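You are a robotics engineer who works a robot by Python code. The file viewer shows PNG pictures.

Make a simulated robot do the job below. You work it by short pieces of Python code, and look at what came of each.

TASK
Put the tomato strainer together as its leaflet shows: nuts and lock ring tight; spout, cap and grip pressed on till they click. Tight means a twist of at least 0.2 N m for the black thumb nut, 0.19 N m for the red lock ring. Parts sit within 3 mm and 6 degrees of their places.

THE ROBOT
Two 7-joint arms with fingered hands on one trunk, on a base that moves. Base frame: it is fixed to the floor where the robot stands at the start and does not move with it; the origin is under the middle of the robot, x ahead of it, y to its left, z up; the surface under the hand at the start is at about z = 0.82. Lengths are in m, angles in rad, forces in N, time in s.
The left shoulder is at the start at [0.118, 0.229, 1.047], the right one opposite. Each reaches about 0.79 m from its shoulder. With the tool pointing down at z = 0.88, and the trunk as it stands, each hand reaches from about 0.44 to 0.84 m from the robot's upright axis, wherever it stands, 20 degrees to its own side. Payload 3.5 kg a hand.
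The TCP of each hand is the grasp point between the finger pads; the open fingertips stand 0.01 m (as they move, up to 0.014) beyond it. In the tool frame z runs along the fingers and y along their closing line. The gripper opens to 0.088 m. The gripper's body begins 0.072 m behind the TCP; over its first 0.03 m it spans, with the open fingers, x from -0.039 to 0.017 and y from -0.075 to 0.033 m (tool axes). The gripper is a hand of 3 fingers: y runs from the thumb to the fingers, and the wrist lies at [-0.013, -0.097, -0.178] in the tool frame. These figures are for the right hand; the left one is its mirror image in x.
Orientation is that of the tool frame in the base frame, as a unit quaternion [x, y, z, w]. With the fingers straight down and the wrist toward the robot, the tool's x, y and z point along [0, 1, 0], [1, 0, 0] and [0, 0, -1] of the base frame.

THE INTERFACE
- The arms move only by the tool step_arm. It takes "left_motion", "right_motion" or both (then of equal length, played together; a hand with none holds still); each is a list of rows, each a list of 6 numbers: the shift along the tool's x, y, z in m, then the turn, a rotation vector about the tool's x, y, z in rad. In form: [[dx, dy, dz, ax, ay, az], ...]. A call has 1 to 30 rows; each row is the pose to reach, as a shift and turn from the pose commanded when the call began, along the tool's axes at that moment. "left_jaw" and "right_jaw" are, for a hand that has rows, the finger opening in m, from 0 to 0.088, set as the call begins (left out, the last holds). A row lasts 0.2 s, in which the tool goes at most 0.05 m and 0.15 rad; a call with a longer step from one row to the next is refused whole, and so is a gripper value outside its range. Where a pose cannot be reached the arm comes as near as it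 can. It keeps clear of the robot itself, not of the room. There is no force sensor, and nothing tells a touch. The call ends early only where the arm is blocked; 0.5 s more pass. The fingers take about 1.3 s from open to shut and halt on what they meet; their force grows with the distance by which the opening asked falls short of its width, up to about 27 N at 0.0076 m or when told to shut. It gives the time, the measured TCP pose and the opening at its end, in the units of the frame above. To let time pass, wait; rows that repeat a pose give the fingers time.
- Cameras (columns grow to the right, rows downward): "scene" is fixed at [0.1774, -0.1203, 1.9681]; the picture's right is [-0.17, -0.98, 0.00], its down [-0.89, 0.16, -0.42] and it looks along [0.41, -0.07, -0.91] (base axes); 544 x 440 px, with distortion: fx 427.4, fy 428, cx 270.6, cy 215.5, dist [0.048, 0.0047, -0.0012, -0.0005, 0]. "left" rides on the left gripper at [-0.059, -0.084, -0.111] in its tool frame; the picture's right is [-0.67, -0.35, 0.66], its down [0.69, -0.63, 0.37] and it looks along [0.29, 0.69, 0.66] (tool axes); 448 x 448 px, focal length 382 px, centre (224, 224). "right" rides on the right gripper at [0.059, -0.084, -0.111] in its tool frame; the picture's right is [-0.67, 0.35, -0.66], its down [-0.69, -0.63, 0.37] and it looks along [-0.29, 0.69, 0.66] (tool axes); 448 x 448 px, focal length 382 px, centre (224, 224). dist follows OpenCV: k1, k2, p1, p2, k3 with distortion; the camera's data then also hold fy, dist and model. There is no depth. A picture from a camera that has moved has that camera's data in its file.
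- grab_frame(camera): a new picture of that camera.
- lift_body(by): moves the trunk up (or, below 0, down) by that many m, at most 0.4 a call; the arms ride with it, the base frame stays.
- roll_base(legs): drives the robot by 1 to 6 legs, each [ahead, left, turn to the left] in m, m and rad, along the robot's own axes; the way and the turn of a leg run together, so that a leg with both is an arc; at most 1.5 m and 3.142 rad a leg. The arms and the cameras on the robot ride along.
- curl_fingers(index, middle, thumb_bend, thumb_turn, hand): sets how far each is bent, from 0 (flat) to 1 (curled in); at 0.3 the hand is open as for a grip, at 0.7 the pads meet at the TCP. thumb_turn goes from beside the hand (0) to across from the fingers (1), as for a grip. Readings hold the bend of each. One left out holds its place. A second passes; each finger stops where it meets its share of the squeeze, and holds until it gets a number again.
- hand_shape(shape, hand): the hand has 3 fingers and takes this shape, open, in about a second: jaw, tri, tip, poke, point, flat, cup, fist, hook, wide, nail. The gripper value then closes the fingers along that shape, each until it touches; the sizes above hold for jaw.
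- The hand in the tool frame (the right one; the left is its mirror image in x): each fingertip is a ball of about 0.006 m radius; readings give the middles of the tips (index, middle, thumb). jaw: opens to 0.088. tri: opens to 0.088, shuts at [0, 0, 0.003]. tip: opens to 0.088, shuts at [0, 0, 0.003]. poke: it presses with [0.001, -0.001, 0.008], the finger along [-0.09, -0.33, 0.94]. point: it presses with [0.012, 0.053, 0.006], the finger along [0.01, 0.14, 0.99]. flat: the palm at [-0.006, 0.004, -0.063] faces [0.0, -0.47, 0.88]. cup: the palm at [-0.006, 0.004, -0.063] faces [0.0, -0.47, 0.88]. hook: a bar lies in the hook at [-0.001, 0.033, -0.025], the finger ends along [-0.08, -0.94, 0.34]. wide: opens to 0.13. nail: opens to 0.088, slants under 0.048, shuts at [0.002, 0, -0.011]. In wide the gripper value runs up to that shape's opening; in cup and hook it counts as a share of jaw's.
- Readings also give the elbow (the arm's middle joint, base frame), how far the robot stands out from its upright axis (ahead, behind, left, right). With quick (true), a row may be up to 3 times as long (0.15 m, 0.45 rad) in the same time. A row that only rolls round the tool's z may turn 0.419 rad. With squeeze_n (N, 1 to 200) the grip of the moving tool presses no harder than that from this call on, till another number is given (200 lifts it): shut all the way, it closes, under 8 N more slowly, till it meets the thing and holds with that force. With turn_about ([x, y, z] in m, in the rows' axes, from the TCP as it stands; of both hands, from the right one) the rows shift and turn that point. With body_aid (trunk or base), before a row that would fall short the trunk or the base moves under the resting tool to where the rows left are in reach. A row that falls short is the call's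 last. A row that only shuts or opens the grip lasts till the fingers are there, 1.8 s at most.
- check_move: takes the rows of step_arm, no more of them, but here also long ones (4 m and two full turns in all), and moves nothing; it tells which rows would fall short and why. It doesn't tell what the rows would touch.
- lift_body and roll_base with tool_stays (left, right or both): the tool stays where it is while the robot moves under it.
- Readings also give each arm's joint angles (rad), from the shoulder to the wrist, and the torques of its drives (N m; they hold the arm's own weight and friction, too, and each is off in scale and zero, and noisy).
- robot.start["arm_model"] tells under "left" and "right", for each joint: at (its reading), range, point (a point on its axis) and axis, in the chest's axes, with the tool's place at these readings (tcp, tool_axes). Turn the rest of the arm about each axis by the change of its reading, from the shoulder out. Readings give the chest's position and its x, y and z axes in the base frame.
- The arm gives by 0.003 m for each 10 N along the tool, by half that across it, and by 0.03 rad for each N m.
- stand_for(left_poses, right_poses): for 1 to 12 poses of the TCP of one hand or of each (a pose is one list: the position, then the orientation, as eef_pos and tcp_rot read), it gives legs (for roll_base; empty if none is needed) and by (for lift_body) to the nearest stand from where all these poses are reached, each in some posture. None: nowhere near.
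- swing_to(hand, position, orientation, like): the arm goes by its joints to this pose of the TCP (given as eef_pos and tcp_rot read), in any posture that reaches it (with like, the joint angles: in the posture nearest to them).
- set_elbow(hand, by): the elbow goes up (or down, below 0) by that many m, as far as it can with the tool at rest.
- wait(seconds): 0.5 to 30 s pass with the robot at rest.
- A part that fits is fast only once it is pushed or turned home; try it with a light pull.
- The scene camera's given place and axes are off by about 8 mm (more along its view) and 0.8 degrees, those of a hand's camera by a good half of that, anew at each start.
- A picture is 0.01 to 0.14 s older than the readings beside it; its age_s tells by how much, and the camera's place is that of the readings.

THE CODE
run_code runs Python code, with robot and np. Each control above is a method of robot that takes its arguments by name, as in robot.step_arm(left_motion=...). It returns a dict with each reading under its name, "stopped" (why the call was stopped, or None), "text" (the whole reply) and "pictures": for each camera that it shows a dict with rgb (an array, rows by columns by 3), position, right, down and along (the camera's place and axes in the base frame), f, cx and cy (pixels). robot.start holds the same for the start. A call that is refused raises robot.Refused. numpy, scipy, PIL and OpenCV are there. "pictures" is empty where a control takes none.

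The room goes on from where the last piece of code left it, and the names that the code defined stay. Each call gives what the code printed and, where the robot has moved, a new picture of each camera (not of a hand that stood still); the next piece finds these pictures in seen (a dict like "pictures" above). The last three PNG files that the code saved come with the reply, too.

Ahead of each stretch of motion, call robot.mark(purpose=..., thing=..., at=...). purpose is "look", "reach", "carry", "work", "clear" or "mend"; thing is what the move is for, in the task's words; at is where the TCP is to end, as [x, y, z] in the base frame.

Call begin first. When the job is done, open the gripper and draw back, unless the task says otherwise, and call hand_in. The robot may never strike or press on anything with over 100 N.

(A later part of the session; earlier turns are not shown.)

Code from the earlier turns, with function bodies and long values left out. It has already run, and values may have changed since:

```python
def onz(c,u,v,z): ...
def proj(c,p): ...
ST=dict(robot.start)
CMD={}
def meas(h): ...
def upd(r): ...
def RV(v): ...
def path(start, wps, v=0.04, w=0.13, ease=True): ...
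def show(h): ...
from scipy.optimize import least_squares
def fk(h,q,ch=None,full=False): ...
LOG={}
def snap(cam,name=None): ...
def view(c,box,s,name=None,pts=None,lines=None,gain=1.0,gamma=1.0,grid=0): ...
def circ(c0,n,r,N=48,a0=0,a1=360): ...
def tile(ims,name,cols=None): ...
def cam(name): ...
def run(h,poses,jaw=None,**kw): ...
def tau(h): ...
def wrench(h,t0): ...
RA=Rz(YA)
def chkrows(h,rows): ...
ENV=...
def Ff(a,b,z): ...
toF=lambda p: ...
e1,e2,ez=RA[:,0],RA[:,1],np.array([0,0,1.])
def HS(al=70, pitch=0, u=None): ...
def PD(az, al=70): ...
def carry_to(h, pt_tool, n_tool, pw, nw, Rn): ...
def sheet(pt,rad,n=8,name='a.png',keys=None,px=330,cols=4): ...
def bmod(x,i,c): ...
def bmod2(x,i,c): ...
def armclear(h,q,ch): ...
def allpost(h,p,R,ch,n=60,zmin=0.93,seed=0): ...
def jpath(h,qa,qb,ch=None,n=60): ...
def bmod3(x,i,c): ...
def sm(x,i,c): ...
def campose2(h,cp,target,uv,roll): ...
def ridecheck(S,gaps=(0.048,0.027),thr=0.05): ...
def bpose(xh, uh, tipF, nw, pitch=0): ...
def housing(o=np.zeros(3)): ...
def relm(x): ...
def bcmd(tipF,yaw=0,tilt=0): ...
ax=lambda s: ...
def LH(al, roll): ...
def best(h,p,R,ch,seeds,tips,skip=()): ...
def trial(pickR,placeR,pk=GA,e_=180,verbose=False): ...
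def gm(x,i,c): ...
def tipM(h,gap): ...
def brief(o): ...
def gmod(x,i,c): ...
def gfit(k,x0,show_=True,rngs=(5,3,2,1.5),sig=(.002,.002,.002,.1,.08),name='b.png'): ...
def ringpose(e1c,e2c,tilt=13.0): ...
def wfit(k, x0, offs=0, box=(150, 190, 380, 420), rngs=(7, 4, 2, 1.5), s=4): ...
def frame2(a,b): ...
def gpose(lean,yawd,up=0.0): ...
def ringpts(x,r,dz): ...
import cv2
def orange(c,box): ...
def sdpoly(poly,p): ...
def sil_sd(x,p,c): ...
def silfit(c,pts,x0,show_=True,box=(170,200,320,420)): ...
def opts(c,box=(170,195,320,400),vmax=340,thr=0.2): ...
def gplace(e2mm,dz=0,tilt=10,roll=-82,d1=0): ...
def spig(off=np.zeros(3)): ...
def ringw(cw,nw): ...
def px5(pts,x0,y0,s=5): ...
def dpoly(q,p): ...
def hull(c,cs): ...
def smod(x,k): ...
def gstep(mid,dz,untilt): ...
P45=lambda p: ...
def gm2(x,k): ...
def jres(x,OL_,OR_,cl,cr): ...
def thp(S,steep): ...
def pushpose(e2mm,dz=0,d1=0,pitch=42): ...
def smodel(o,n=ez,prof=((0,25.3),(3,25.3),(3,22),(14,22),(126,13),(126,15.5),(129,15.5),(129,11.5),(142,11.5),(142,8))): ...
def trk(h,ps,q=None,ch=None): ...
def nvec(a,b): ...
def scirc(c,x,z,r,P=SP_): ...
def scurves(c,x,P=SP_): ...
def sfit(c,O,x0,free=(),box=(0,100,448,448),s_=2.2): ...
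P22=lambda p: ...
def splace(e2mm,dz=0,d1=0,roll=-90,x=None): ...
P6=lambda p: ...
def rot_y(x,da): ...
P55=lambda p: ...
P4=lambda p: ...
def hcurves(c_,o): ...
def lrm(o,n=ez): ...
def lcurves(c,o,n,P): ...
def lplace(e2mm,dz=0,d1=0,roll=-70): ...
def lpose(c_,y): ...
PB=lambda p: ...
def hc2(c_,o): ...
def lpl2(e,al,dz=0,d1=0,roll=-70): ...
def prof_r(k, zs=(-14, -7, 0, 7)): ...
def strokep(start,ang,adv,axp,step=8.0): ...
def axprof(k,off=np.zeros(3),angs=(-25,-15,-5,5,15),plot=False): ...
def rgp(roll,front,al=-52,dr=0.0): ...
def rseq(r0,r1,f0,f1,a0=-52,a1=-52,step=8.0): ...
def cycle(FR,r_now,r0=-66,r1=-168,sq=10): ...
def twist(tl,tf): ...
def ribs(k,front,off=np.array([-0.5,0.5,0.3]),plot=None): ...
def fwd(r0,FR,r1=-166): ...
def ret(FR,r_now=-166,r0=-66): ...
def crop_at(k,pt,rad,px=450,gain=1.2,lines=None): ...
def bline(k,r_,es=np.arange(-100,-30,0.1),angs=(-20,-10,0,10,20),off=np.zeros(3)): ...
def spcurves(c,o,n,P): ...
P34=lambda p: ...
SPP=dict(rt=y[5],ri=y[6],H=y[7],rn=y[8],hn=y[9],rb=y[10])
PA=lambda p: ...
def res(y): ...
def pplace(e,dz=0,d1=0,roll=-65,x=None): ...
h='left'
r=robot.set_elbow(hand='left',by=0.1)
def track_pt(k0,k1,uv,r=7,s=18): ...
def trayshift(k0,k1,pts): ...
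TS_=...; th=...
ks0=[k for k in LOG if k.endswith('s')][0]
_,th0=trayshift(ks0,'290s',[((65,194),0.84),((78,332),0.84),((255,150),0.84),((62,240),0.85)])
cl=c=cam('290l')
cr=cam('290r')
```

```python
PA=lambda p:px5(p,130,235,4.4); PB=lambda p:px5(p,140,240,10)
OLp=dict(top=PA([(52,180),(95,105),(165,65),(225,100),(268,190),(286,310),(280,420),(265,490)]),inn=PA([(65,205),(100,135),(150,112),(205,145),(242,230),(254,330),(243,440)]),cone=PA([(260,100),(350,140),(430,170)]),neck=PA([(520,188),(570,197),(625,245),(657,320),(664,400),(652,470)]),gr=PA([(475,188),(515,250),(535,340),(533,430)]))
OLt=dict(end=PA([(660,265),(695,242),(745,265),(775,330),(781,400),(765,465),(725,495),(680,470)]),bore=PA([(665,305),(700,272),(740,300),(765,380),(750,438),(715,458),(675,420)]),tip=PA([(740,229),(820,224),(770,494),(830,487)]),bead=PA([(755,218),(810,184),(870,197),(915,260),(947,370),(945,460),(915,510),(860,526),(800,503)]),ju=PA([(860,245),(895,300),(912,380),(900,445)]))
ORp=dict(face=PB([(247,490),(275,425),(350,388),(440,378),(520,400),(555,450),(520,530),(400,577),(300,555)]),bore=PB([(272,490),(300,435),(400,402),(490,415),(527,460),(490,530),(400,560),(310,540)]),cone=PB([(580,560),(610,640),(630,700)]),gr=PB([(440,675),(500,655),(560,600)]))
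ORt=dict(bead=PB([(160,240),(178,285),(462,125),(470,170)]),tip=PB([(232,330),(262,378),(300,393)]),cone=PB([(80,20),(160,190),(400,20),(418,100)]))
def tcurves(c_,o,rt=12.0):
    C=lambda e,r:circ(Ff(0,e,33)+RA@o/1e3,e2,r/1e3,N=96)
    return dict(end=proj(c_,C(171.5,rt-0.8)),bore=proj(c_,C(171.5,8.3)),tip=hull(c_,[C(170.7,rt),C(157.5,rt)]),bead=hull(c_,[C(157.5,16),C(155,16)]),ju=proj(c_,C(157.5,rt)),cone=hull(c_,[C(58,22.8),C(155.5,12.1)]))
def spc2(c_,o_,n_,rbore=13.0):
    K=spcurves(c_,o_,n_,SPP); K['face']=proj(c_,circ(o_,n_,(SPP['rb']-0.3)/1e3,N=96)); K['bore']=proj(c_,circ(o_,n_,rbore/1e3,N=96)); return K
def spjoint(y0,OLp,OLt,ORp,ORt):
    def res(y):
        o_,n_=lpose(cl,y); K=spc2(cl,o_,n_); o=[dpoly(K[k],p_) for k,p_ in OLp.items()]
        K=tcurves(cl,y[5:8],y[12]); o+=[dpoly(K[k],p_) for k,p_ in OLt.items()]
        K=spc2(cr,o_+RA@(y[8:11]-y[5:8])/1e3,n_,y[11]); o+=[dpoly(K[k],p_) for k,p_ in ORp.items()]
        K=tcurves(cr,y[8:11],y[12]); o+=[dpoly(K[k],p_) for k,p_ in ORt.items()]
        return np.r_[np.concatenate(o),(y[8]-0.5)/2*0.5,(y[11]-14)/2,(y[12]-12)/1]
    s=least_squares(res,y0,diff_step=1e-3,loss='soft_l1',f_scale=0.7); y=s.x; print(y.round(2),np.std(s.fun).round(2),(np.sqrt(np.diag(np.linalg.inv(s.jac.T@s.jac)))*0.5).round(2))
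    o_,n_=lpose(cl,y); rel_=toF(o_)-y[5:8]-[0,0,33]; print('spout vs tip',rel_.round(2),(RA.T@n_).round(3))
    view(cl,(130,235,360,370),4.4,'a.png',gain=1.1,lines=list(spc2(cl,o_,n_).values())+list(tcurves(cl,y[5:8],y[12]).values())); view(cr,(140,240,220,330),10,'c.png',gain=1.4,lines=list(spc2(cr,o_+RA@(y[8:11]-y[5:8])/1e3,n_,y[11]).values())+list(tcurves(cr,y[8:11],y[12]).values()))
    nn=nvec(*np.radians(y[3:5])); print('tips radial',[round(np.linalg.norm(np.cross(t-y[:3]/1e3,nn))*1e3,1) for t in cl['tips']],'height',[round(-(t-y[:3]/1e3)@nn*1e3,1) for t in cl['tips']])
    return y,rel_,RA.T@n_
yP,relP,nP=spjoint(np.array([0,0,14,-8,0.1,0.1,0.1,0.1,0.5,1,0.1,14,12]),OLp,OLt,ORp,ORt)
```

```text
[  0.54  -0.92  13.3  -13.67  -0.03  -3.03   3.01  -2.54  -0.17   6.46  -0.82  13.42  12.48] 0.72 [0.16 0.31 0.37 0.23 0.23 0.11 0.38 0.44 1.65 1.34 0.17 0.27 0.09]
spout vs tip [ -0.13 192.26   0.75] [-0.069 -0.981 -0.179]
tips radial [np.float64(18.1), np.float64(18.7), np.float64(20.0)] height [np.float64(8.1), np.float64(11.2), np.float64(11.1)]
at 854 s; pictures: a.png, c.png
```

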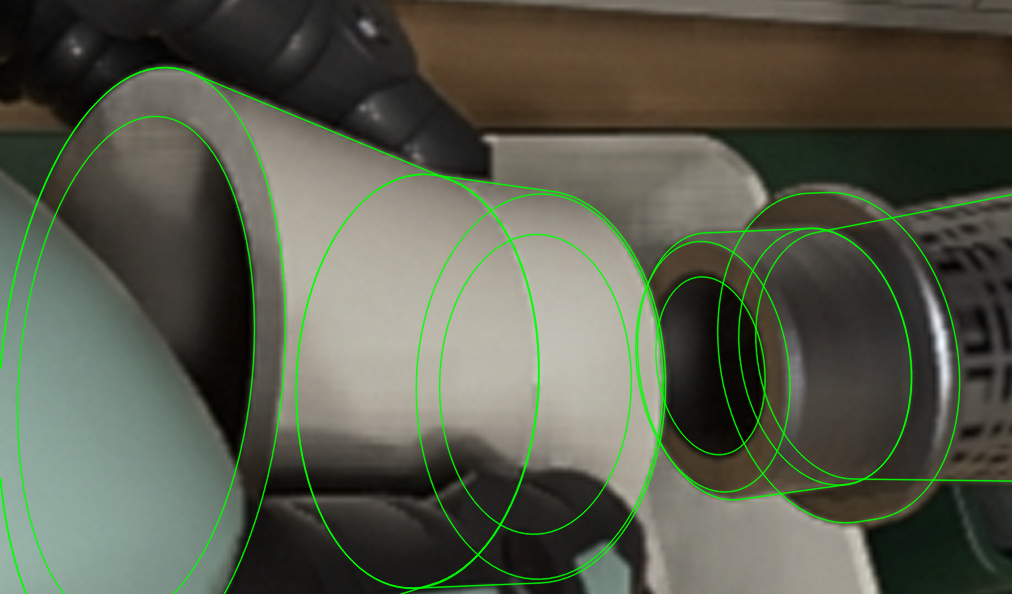

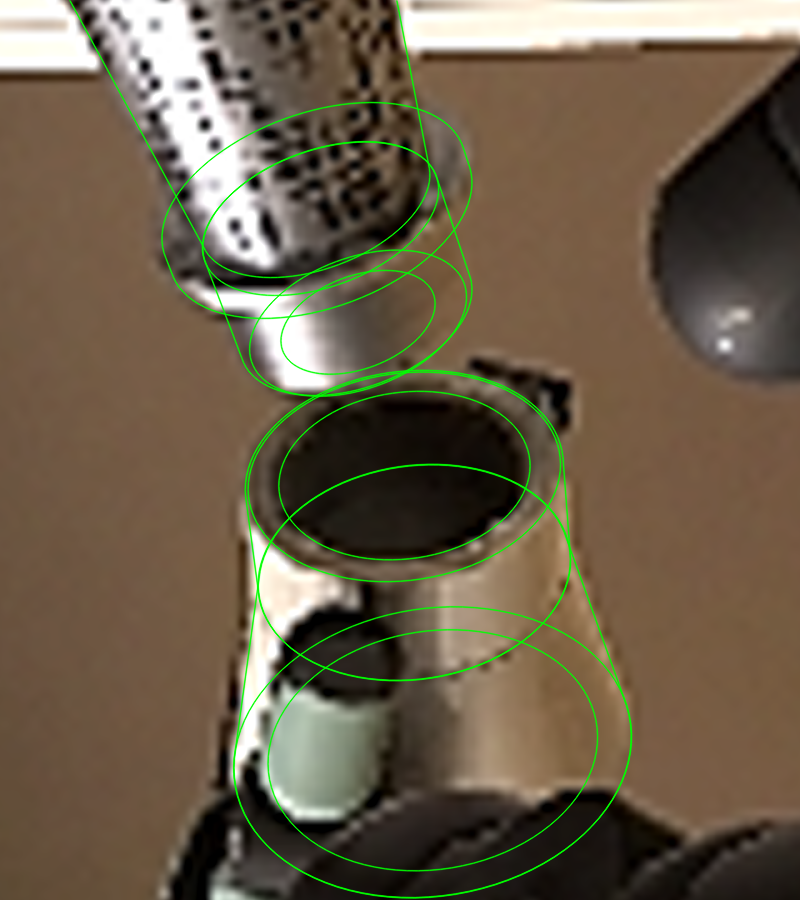

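```python
h='left'
xP=yP[:5].copy(); p,R=CMD[h]; AXP=p+R@xP[:3]/1e3-RA@relP/1e3
def ppl2(e,al,dz=0,d1=0,roll=-65):
    x=rot_y(xP,al-xP[3]); return carry_to(h,x[:3]/1e3,nvec(*np.radians(x[3:5])),AXP+RA@np.array([d1,e,dz])/1e3,-e2,LH(al,roll))
tg=ppl2(176.5,-12.3)
ps=path(CMD[h],[tg],v=0.008,w=0.08)
qs=trk(h,ps+[ppl2(150,-11)]); print([round(fk(h,q,full=True)[2][3][2],3) for q in qs])
if chkrows(h,ps):
    robot.mark(purpose='carry',thing='white spout',at=list(ppl2(157.5,-12)[0]))
    r=run(h,ps,None); show(h); print(r['stopped'],ST['left_fingertips'],ST['left_elbow'])
    snap('left','291l'); snap('right','291r'); cl=c=cam('291l'); cr=cam('291r')
    view(c,(130,235,360,370),4.4,'b.png',gain=1.1); view(cr,(140,240,220,330),10,'c.png',gain=1.4)
```

```text
trk n 5 maxerr 0.0 min margin 0.43 max dq 0.12 end [ 1.35  0.74 -0.61  1.7   1.11 -1.11  2.58]
[np.float64(1.004), np.float64(0.988), np.float64(0.967), np.float64(0.95), np.float64(0.933)]
left 4 rows: every row is in reach
left t 855.5 pos [ 0.593  -0.4775  0.9904] err [ 0.2785  0.2718 -0.5653] rot err [-0.0647  0.0581 -0.0085] gap 0.0254 
   q [1.435, 0.951, -0.791, 1.761, 1.18, -0.951, 2.618] tau [13.69, 5.48, 6.45, 0.75, -0.24, 0.28, 0.02]
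None [[-0.0042, 0.0171, 0.003], [0.0095, 0.0171, 0.0026], [0.0003, -0.021, 0.0021]] [0.4981, -0.0159, 0.9802]
at 855 s; pictures: scene, left, b.png, c.png
```

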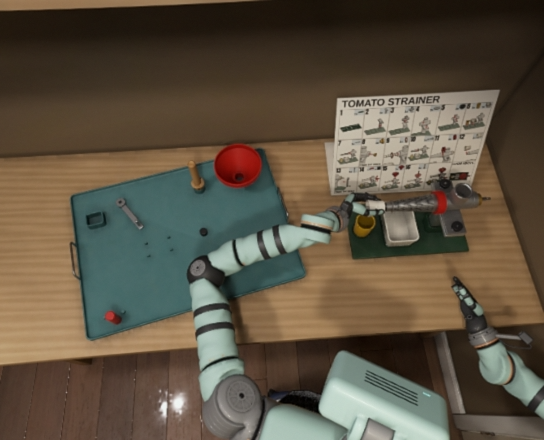

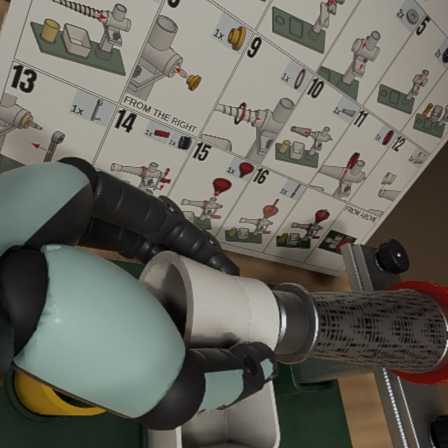

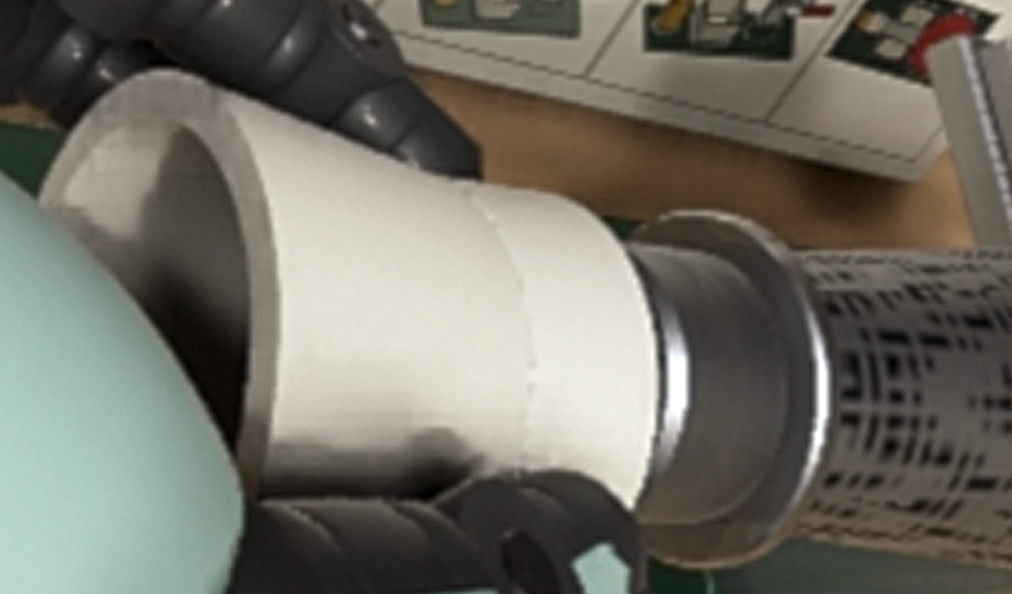

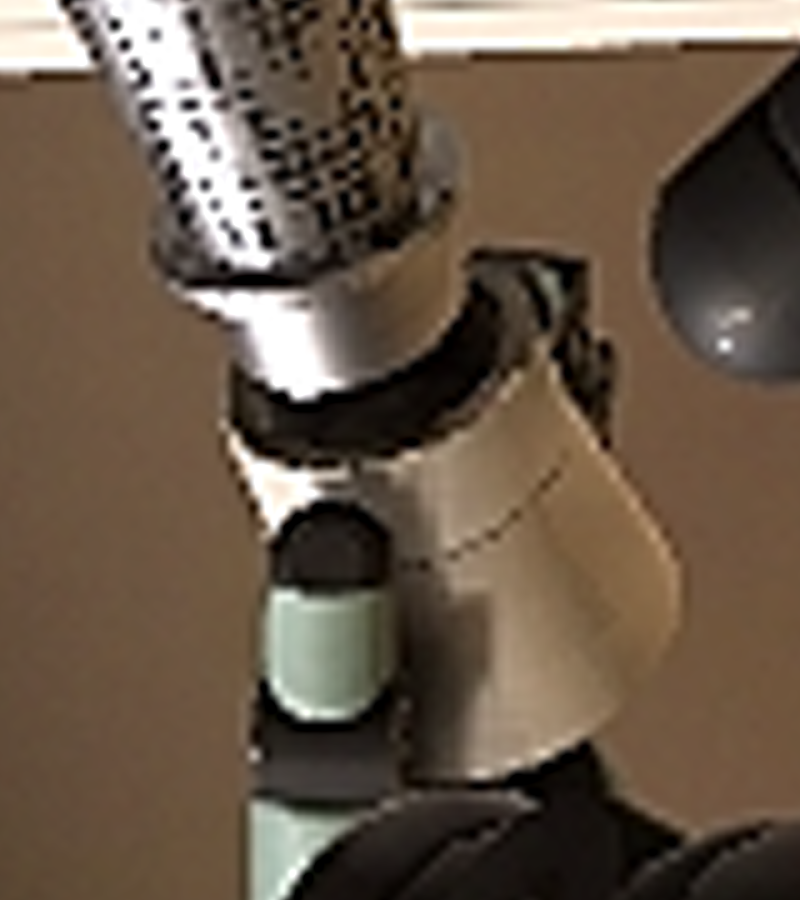

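```python
OLp=dict(top=PA([(42,185),(90,108),(160,67),(220,100),(262,190),(281,310),(276,420),(260,490)]),inn=PA([(62,205),(97,137),(147,115),(200,147),(237,230),(250,330),(240,440)]),cone=PA([(260,103),(350,142),(425,172)]),neck=PA([(515,189),(565,198),(620,247),(651,320),(658,400),(646,470)]),gr=PA([(470,190),(510,250),(531,340),(529,430)]))
OLt=dict(tip=PA([(640,244),(690,248),(650,523),(700,523)]),bead=PA([(635,238),(690,209),(750,218),(800,272),(828,360),(828,460),(790,535),(725,570),(665,562)]),ju=PA([(735,270),(770,325),(787,400),(775,470),(745,510)]),cone=PA([(830,251),(980,249),(810,536),(980,560)]))
ORp=dict(face=PB([(226,400),(235,440),(280,465),(350,468),(430,447),(500,395),(537,335),(520,275)]),cone=PB([(590,440),(640,520),(680,585)]),gr=PB([(430,562),(500,535),(560,475)]),top=PB([(672,650),(620,710),(540,765),(450,783)]))
ORt=dict(bead=PB([(150,240),(170,285),(455,130),(465,175)]),tip=PB([(228,335),(255,378),(295,400),(380,378),(445,330),(465,280)]),cone=PB([(70,20),(155,190),(400,20),(418,100)]))
yP,relP,nP=spjoint(yP,OLp,OLt,ORp,ORt)
```

```text
[  1.    -0.92  12.95 -13.29  -0.14  -2.36   2.5   -1.    -0.33   6.02  -0.58  14.    12.6 ] 0.73 [0.17 0.31 0.38 0.21 0.23 0.14 0.49 0.39 1.57 1.3  0.18 1.   0.1 ]
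spout vs tip [ -0.48 177.15  -1.57] [ 0.009 -1.     0.016]
tips radial [np.float64(19.5), np.float64(19.0), np.float64(20.3)] height [np.float64(8.4), np.float64(12.0), np.float64(10.4)]
at 855 s; pictures: a.png, c.png
```

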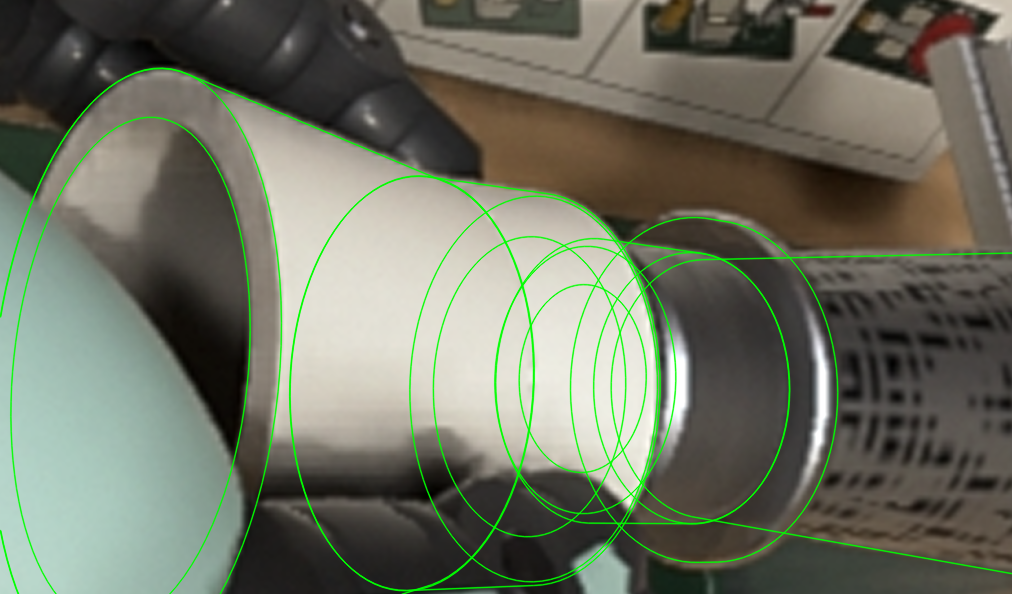

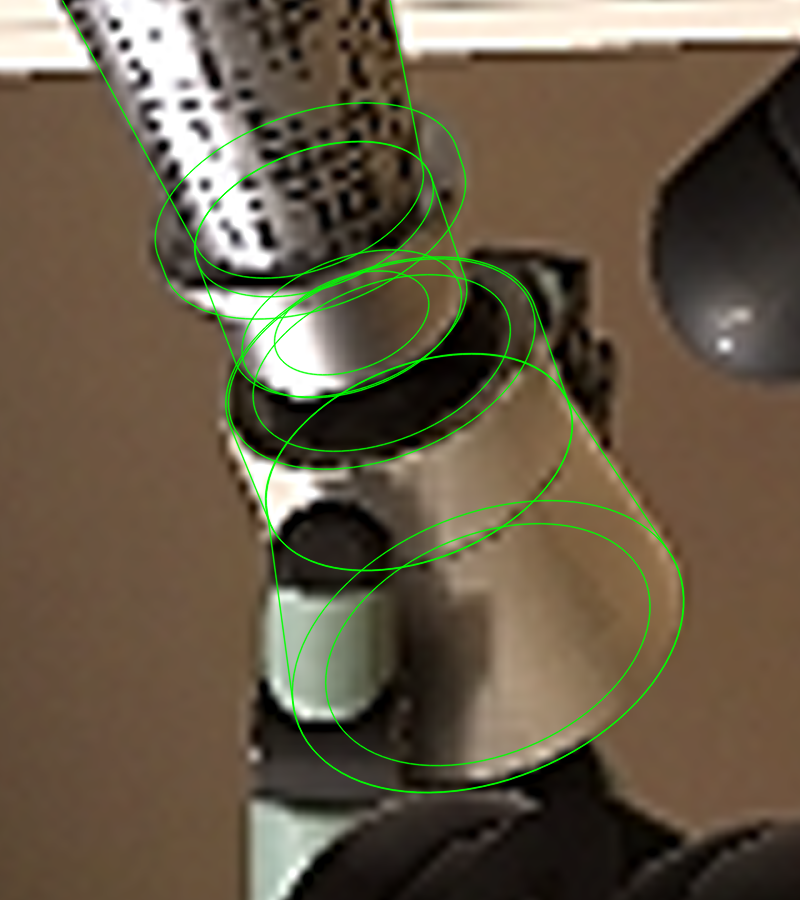

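```python
h='left'
xP=yP[:5].copy(); p,R=CMD[h]; AXP=p+R@xP[:3]/1e3-RA@relP/1e3
ps=[ppl2(175,-13.1,-0.2),ppl2(172,-13.0),ppl2(169,-13),ppl2(165.5,-13)]
robot.mark(purpose='work',thing='white spout',at=list(ppl2(157.5,-13)[0]))
t0=tau(h)
r=run(h,ps,None); show(h); print(r['stopped'],ST['left_fingertips'],ST['left_elbow'],wrench(h,t0))
snap('left','292l'); snap('right','292r'); cl=c=cam('292l'); cr=cam('292r')
view(c,(130,235,360,370),4.4,'b.png',gain=1.1); view(cr,(140,240,220,330),10,'c.png',gain=1.4)
```

```text
left t 856.8 pos [ 0.593  -0.4881  0.9922] err [ 0.969   1.386  -0.5123] rot err [-0.0857  0.1627 -0.3124] gap 0.0234 
   q [1.463, 0.92, -0.803, 1.723, 1.194, -0.96, 2.599] tau [14.48, 4.64, 6.13, 0.43, -0.24, 0.28, -0.04]
None [[-0.0043, 0.0147, 0.0028], [0.0086, 0.0156, 0.0024], [0.0021, -0.0184, 0.0022]] [0.4977, -0.0263, 0.9795] [-1.609   4.4725 -0.4472 -0.383  -0.0971  0.0988]
at 857 s; pictures: scene, left, b.png, c.png
```

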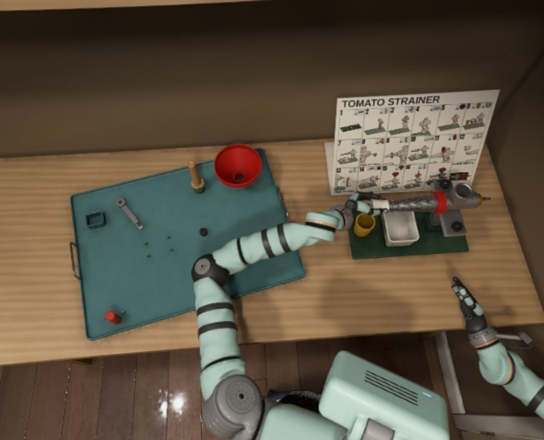

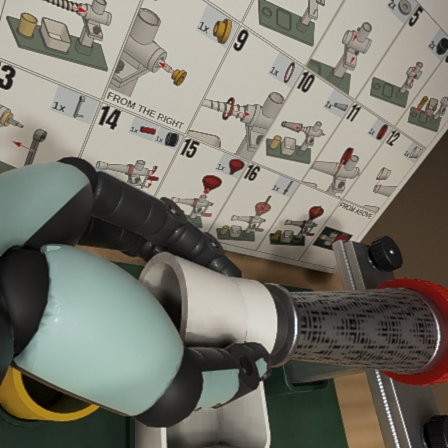

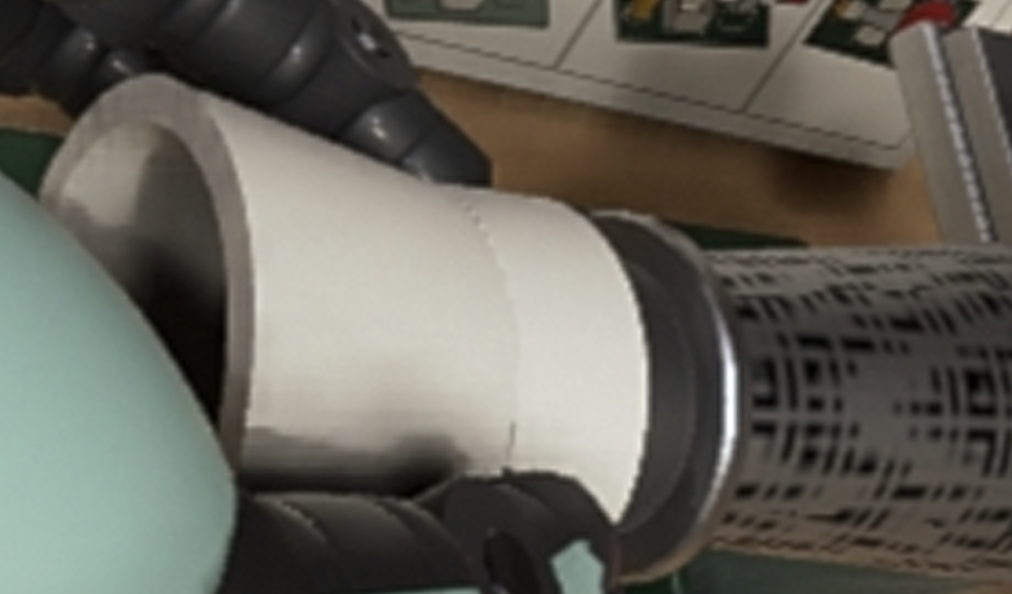

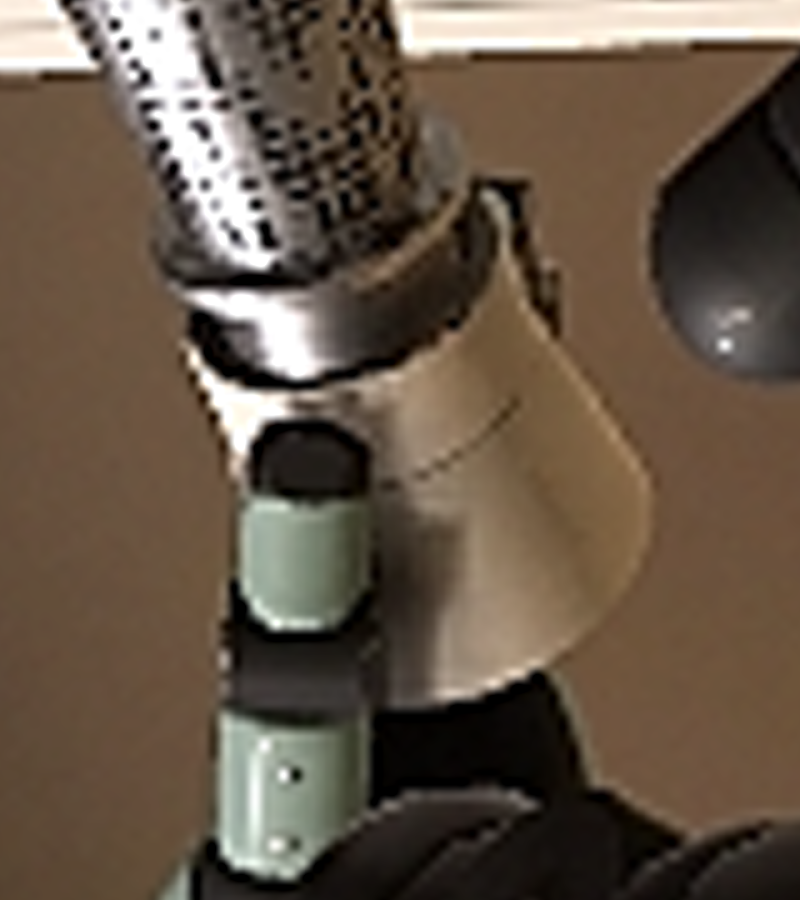

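```python
h='left'
ps=[ppl2(163,-13),ppl2(160.5,-13)]
r=run(h,ps,None,squeeze_n=200); show(h); print(r['stopped'],ST['left_fingertips'],ST['left_elbow'],wrench(h,t0))
snap('left','293l'); snap('right','293r'); cl=c=cam('293l'); cr=cam('293r')
view(c,(130,235,360,370),4.4,'b.png',gain=1.1); view(cr,(140,240,220,330),10,'c.png',gain=1.4)
```

```text
left t 857.8 pos [ 0.5933 -0.4936  0.9901] err [ 1.8133  0.8563 -2.6123] rot err [-0.0857  0.1627 -0.3124] gap 0.0202 
   q [1.47, 0.902, -0.808, 1.705, 1.187, -0.962, 2.599] tau [14.09, 5.56, 6.5, 0.98, -0.26, 0.31, -0.04]
None [[-0.0054, 0.0139, 0.0035], [0.0086, 0.0156, 0.0024], [0.0005, -0.0193, 0.0021]] [0.4973, -0.0296, 0.9815] [ 0.4535 -0.2734 -0.3823 -0.032   0.0518  0.0079]
at 858 s; pictures: scene, left, b.png, c.png
```

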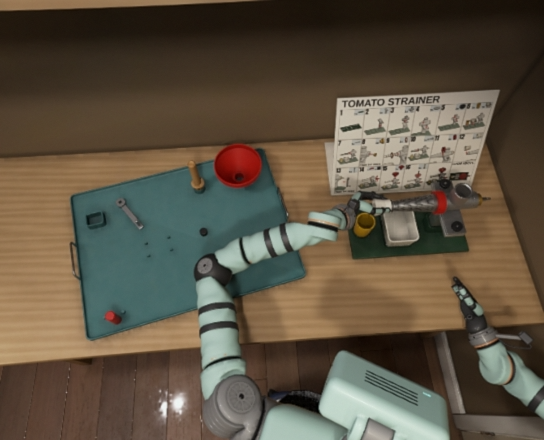

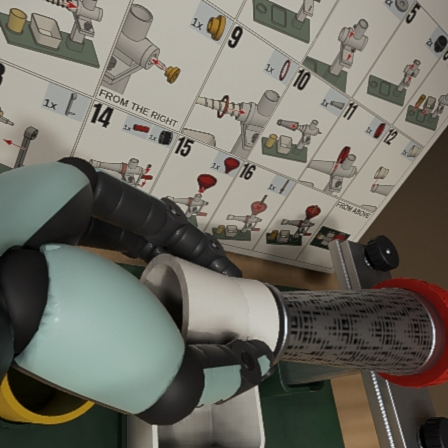

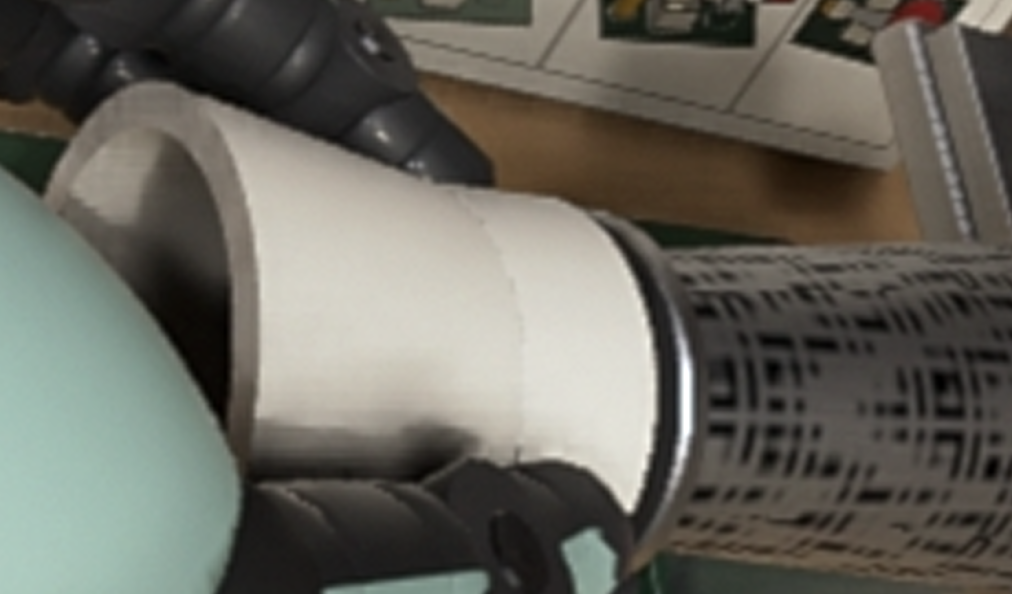

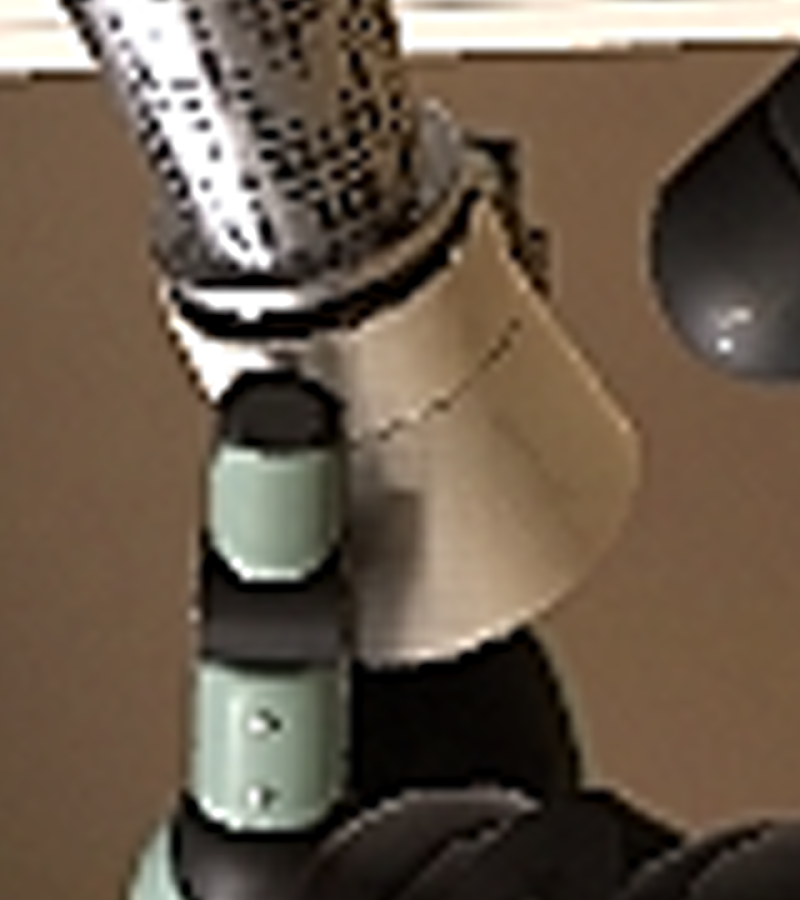

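```python
h='left'
ps=[ppl2(158,-13),ppl2(156,-13),ppl2(154,-13)]
r=run(h,ps,None); show(h); print(r['stopped'],ST['left_fingertips'],ST['left_elbow'],wrench(h,t0))
snap('left','294l'); snap('right','294r'); cl=c=cam('294l'); cr=cam('294r')
view(c,(130,235,360,370),4.4,'b.png',gain=1.1); view(cr,(140,240,220,330),10,'c.png',gain=1.4)
```

```text
left t 858.8 pos [ 0.5931 -0.4976  0.9919] err [ 2.3209  3.3177 -0.8123] rot err [-0.028   0.0968  0.0292] gap 0.0196 
   q [1.48, 0.887, -0.812, 1.695, 1.178, -0.972, 2.609] tau [14.98, 2.53, 5.81, 1.59, 0.0, 0.7, 0.0]
None [[-0.0054, 0.0139, 0.0035], [0.0092, 0.0154, 0.0031], [0.0005, -0.0193, 0.0021]] [0.5016, -0.0368, 0.9805] [ 0.7274  8.1218 -0.1855 -0.3121 -0.0546 -0.148 ]
at 859 s; pictures: scene, left, b.png, c.png
```

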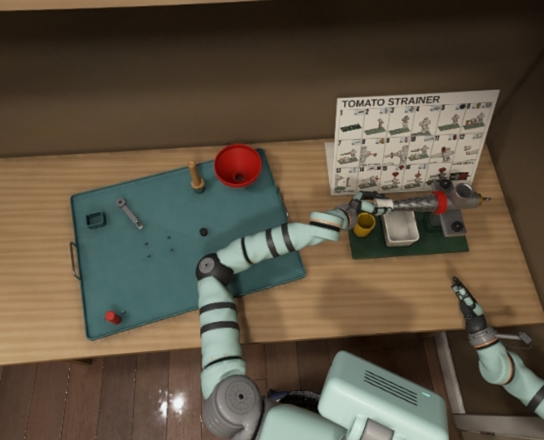

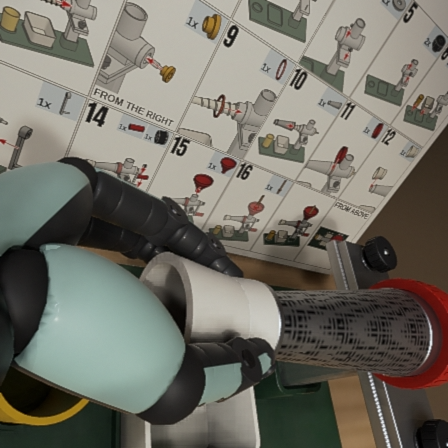

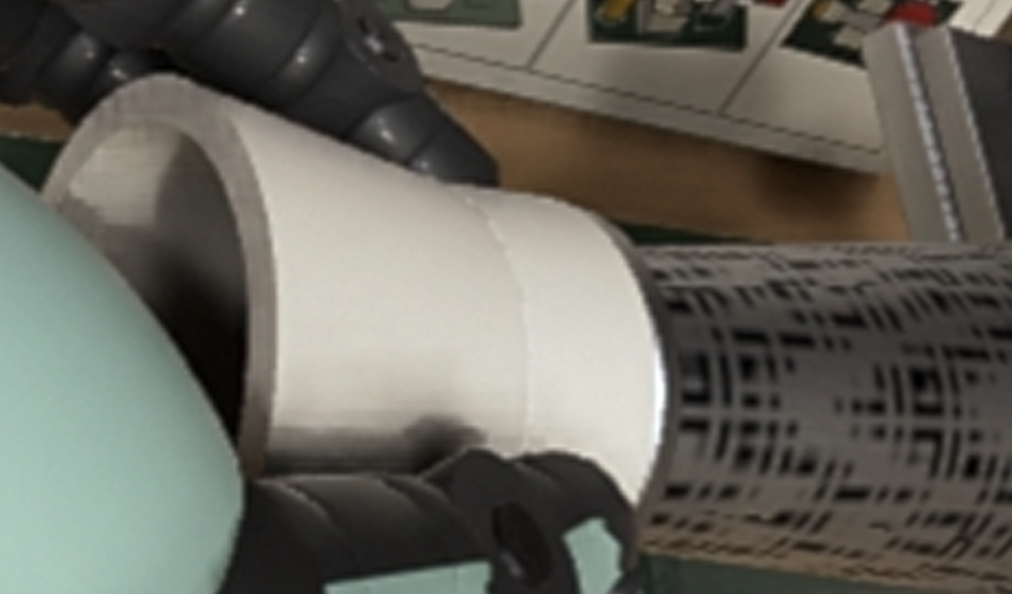

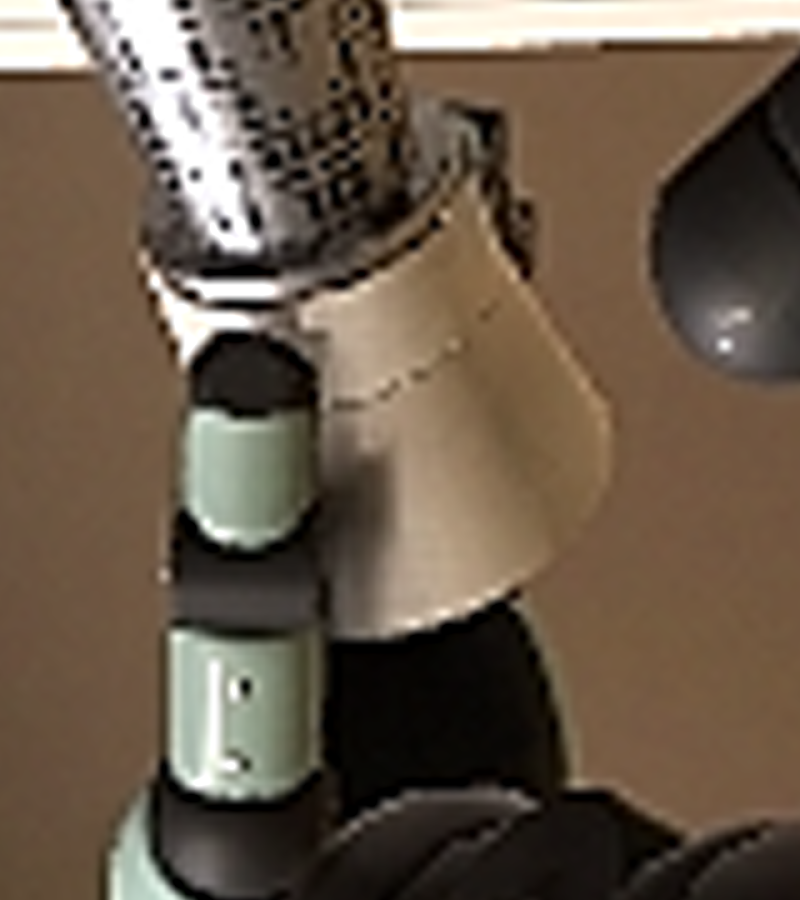

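```python
h='left'
r=run(h,[ppl2(152,-13,0.4),ppl2(150,-13,0.8)],None); show(h); print(r['stopped'],ST['left_fingertips'],wrench(h,t0))
snap('left','295l'); snap('right','295r')
r=run(h,[ppl2(154,-13,0.3),ppl2(158,-13,-0.3),ppl2(161,-13,-1.5),ppl2(163.5,-13,-2.8)],None); show(h); print(r['stopped'],ST['left_fingertips'],wrench(h,t0))
snap('left','296l'); snap('right','296r')
tile([view(cam(k),(130,235,360,370),3.2,None,gain=1.1) for k in ('295l','296l')],'b.png',cols=2); tile([view(cam(k),(140,240,220,330),8,None,gain=1.4) for k in ('295r','296r')],'c.png',cols=2)
```

```text
left t 859.5 pos [ 0.5931 -0.5002  0.9932] err [ 2.7564  4.6939 -0.3123] rot err [-0.0929  0.0649 -0.0258] gap 0.0192 
   q [1.485, 0.878, -0.812, 1.682, 1.18, -0.974, 2.604] tau [15.06, 1.07, 4.93, 1.62, 0.11, 0.73, -0.08]
None [[-0.0074, 0.013, 0.0034], [0.0092, 0.0154, 0.0031], [-0.0006, -0.0186, 0.0019]] [ 0.0856 12.8505  0.7761 -0.5159 -0.0795 -0.1061]
left t 860.8 pos [ 0.5923 -0.4936  0.9877] err [ 0.4867 -2.1259 -2.2123] rot err [-0.1407  0.0928 -0.2474] gap 0.0192 
   q [1.457, 0.904, -0.801, 1.716, 1.176, -0.958, 2.601] tau [12.58, 6.94, 5.88, 0.54, -0.22, -0.34, -0.02]
None [[-0.0052, 0.0142, 0.0028], [0.0101, 0.016, 0.0037], [-0.0026, -0.0189, 0.0018]] [ 1.0725 -5.0078  1.0217 -0.1501  0.0106 -0.1676]
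at 861 s; pictures: scene, left, b.png, c.png
```

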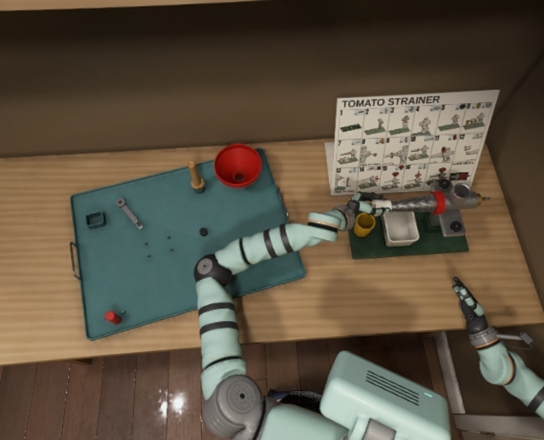

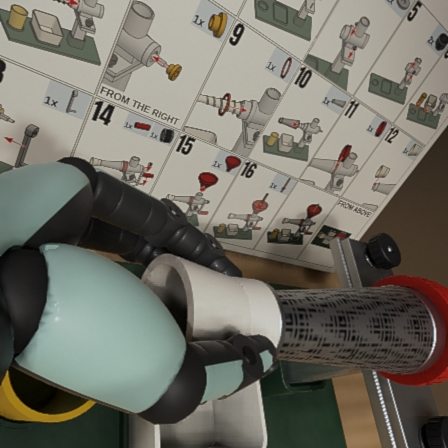

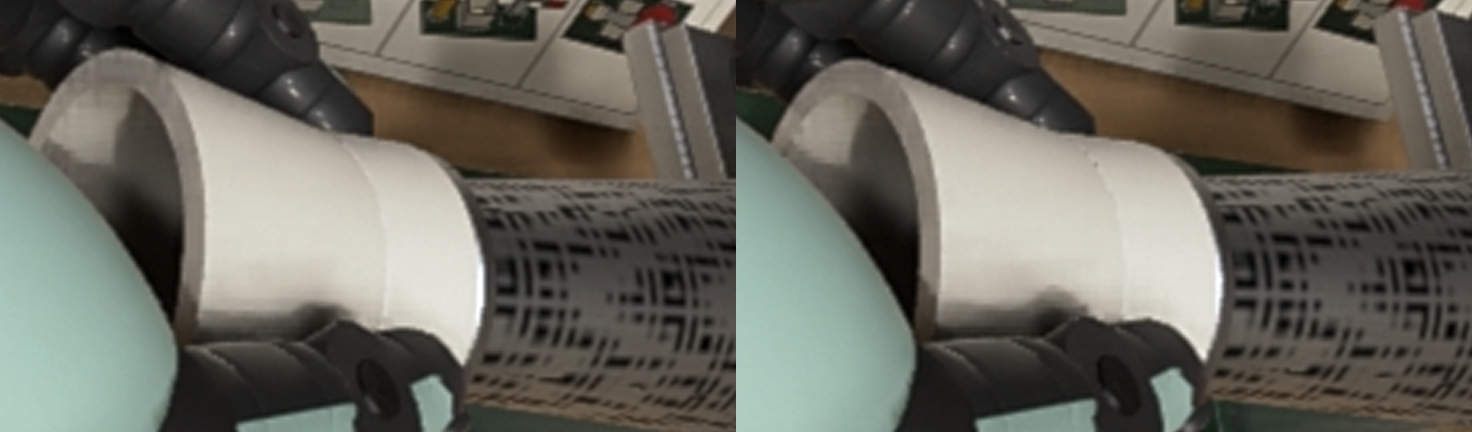

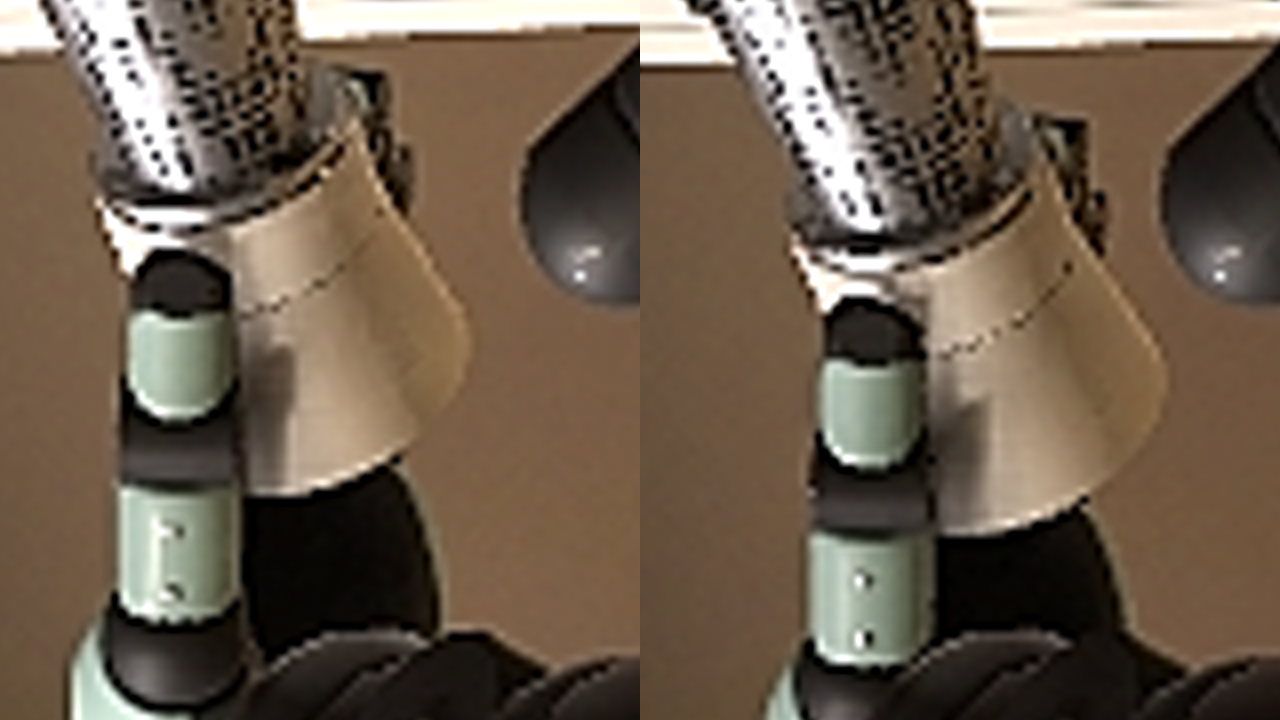

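```python
h='left'
r=run(h,[ppl2(160,-13,-1),ppl2(157.5,-13,-0.2)],None); print(wrench(h,t0))
robot.mark(purpose='clear',thing='white spout',at=list(ppl2(230,-13,30)[0]))
r=run(h,[CMD[h]],0.062); show(h); print(ST['left_elbow'])
snap('left','297l'); snap('right','297r'); snap('scene','297s')
view(cam('297r'),(20,0,330,340),2.8,'c.png',gain=1.2)
print((RA.T@HS(70,0)).round(2)); print((RA.T@HS(70,30)).round(2)); print(PD(86,70.5).round(2)); print(ENV['rightwall'],ENV['table'],ENV['leaflet'])
sheet(np.array([0.782,0.216,0.835]),0.07,n=8,name='b.png',keys=[k for k in LOG if not k.endswith('s') and k[:3].isdigit() and int(k[:3])<288])
```

```text
[-0.389   5.6564  0.1156 -0.3521 -0.0368 -0.0784]
left t 863.2 pos [ 0.5942 -0.4965  0.9903] err [ 3.0399  0.9385 -2.2123] rot err [-0.0388 -0.0271 -0.2853] gap 0.0608 
   q [1.473, 0.892, -0.805, 1.696, 1.185, -0.967, 2.597] tau [14.32, 5.3, 6.29, 0.59, -0.23, 0.29, -0.06]
[0.4976, -0.033, 0.9785]
[[ 0.34  0.    0.94]
 [-0.94  0.    0.34]
 [ 0.   -1.    0.  ]]
[[ 0.3  -0.5   0.81]
 [-0.94  0.    0.34]
 [-0.17 -0.87 -0.47]]
[[ 0.02  1.    0.07]
 [ 0.33 -0.07  0.94]
 [ 0.94 -0.   -0.33]]
('b', (0.55, -1.005, 1.2), array([[ 0.9932,  0.1167,  0.    ],
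       [-0.1167,  0.9932, -0.    ],
       [-0.    ,  0.    ,  1.    ]]), (0.55, 0.1, 1.2)) ('b', (0.68, -0.13, 0.8), array([[ 0.9932,  0.1167,  0.    ],
       [-0.1167,  0.9932, -0.    ],
       [-0.    ,  0.    ,  1.    ]]), (0.33, 0.77, 0.022)) ('b', array([ 0.7666, -0.6236,  0.9555]), array([[-0.1311,  0.4803, -0.8672],
       [-0.9914, -0.0635,  0.1147],
       [ 0.    ,  0.8748,  0.4845]]), (0.21, 0.15, 0.003))
at 863 s; pictures: scene, left, c.png, b.png
```

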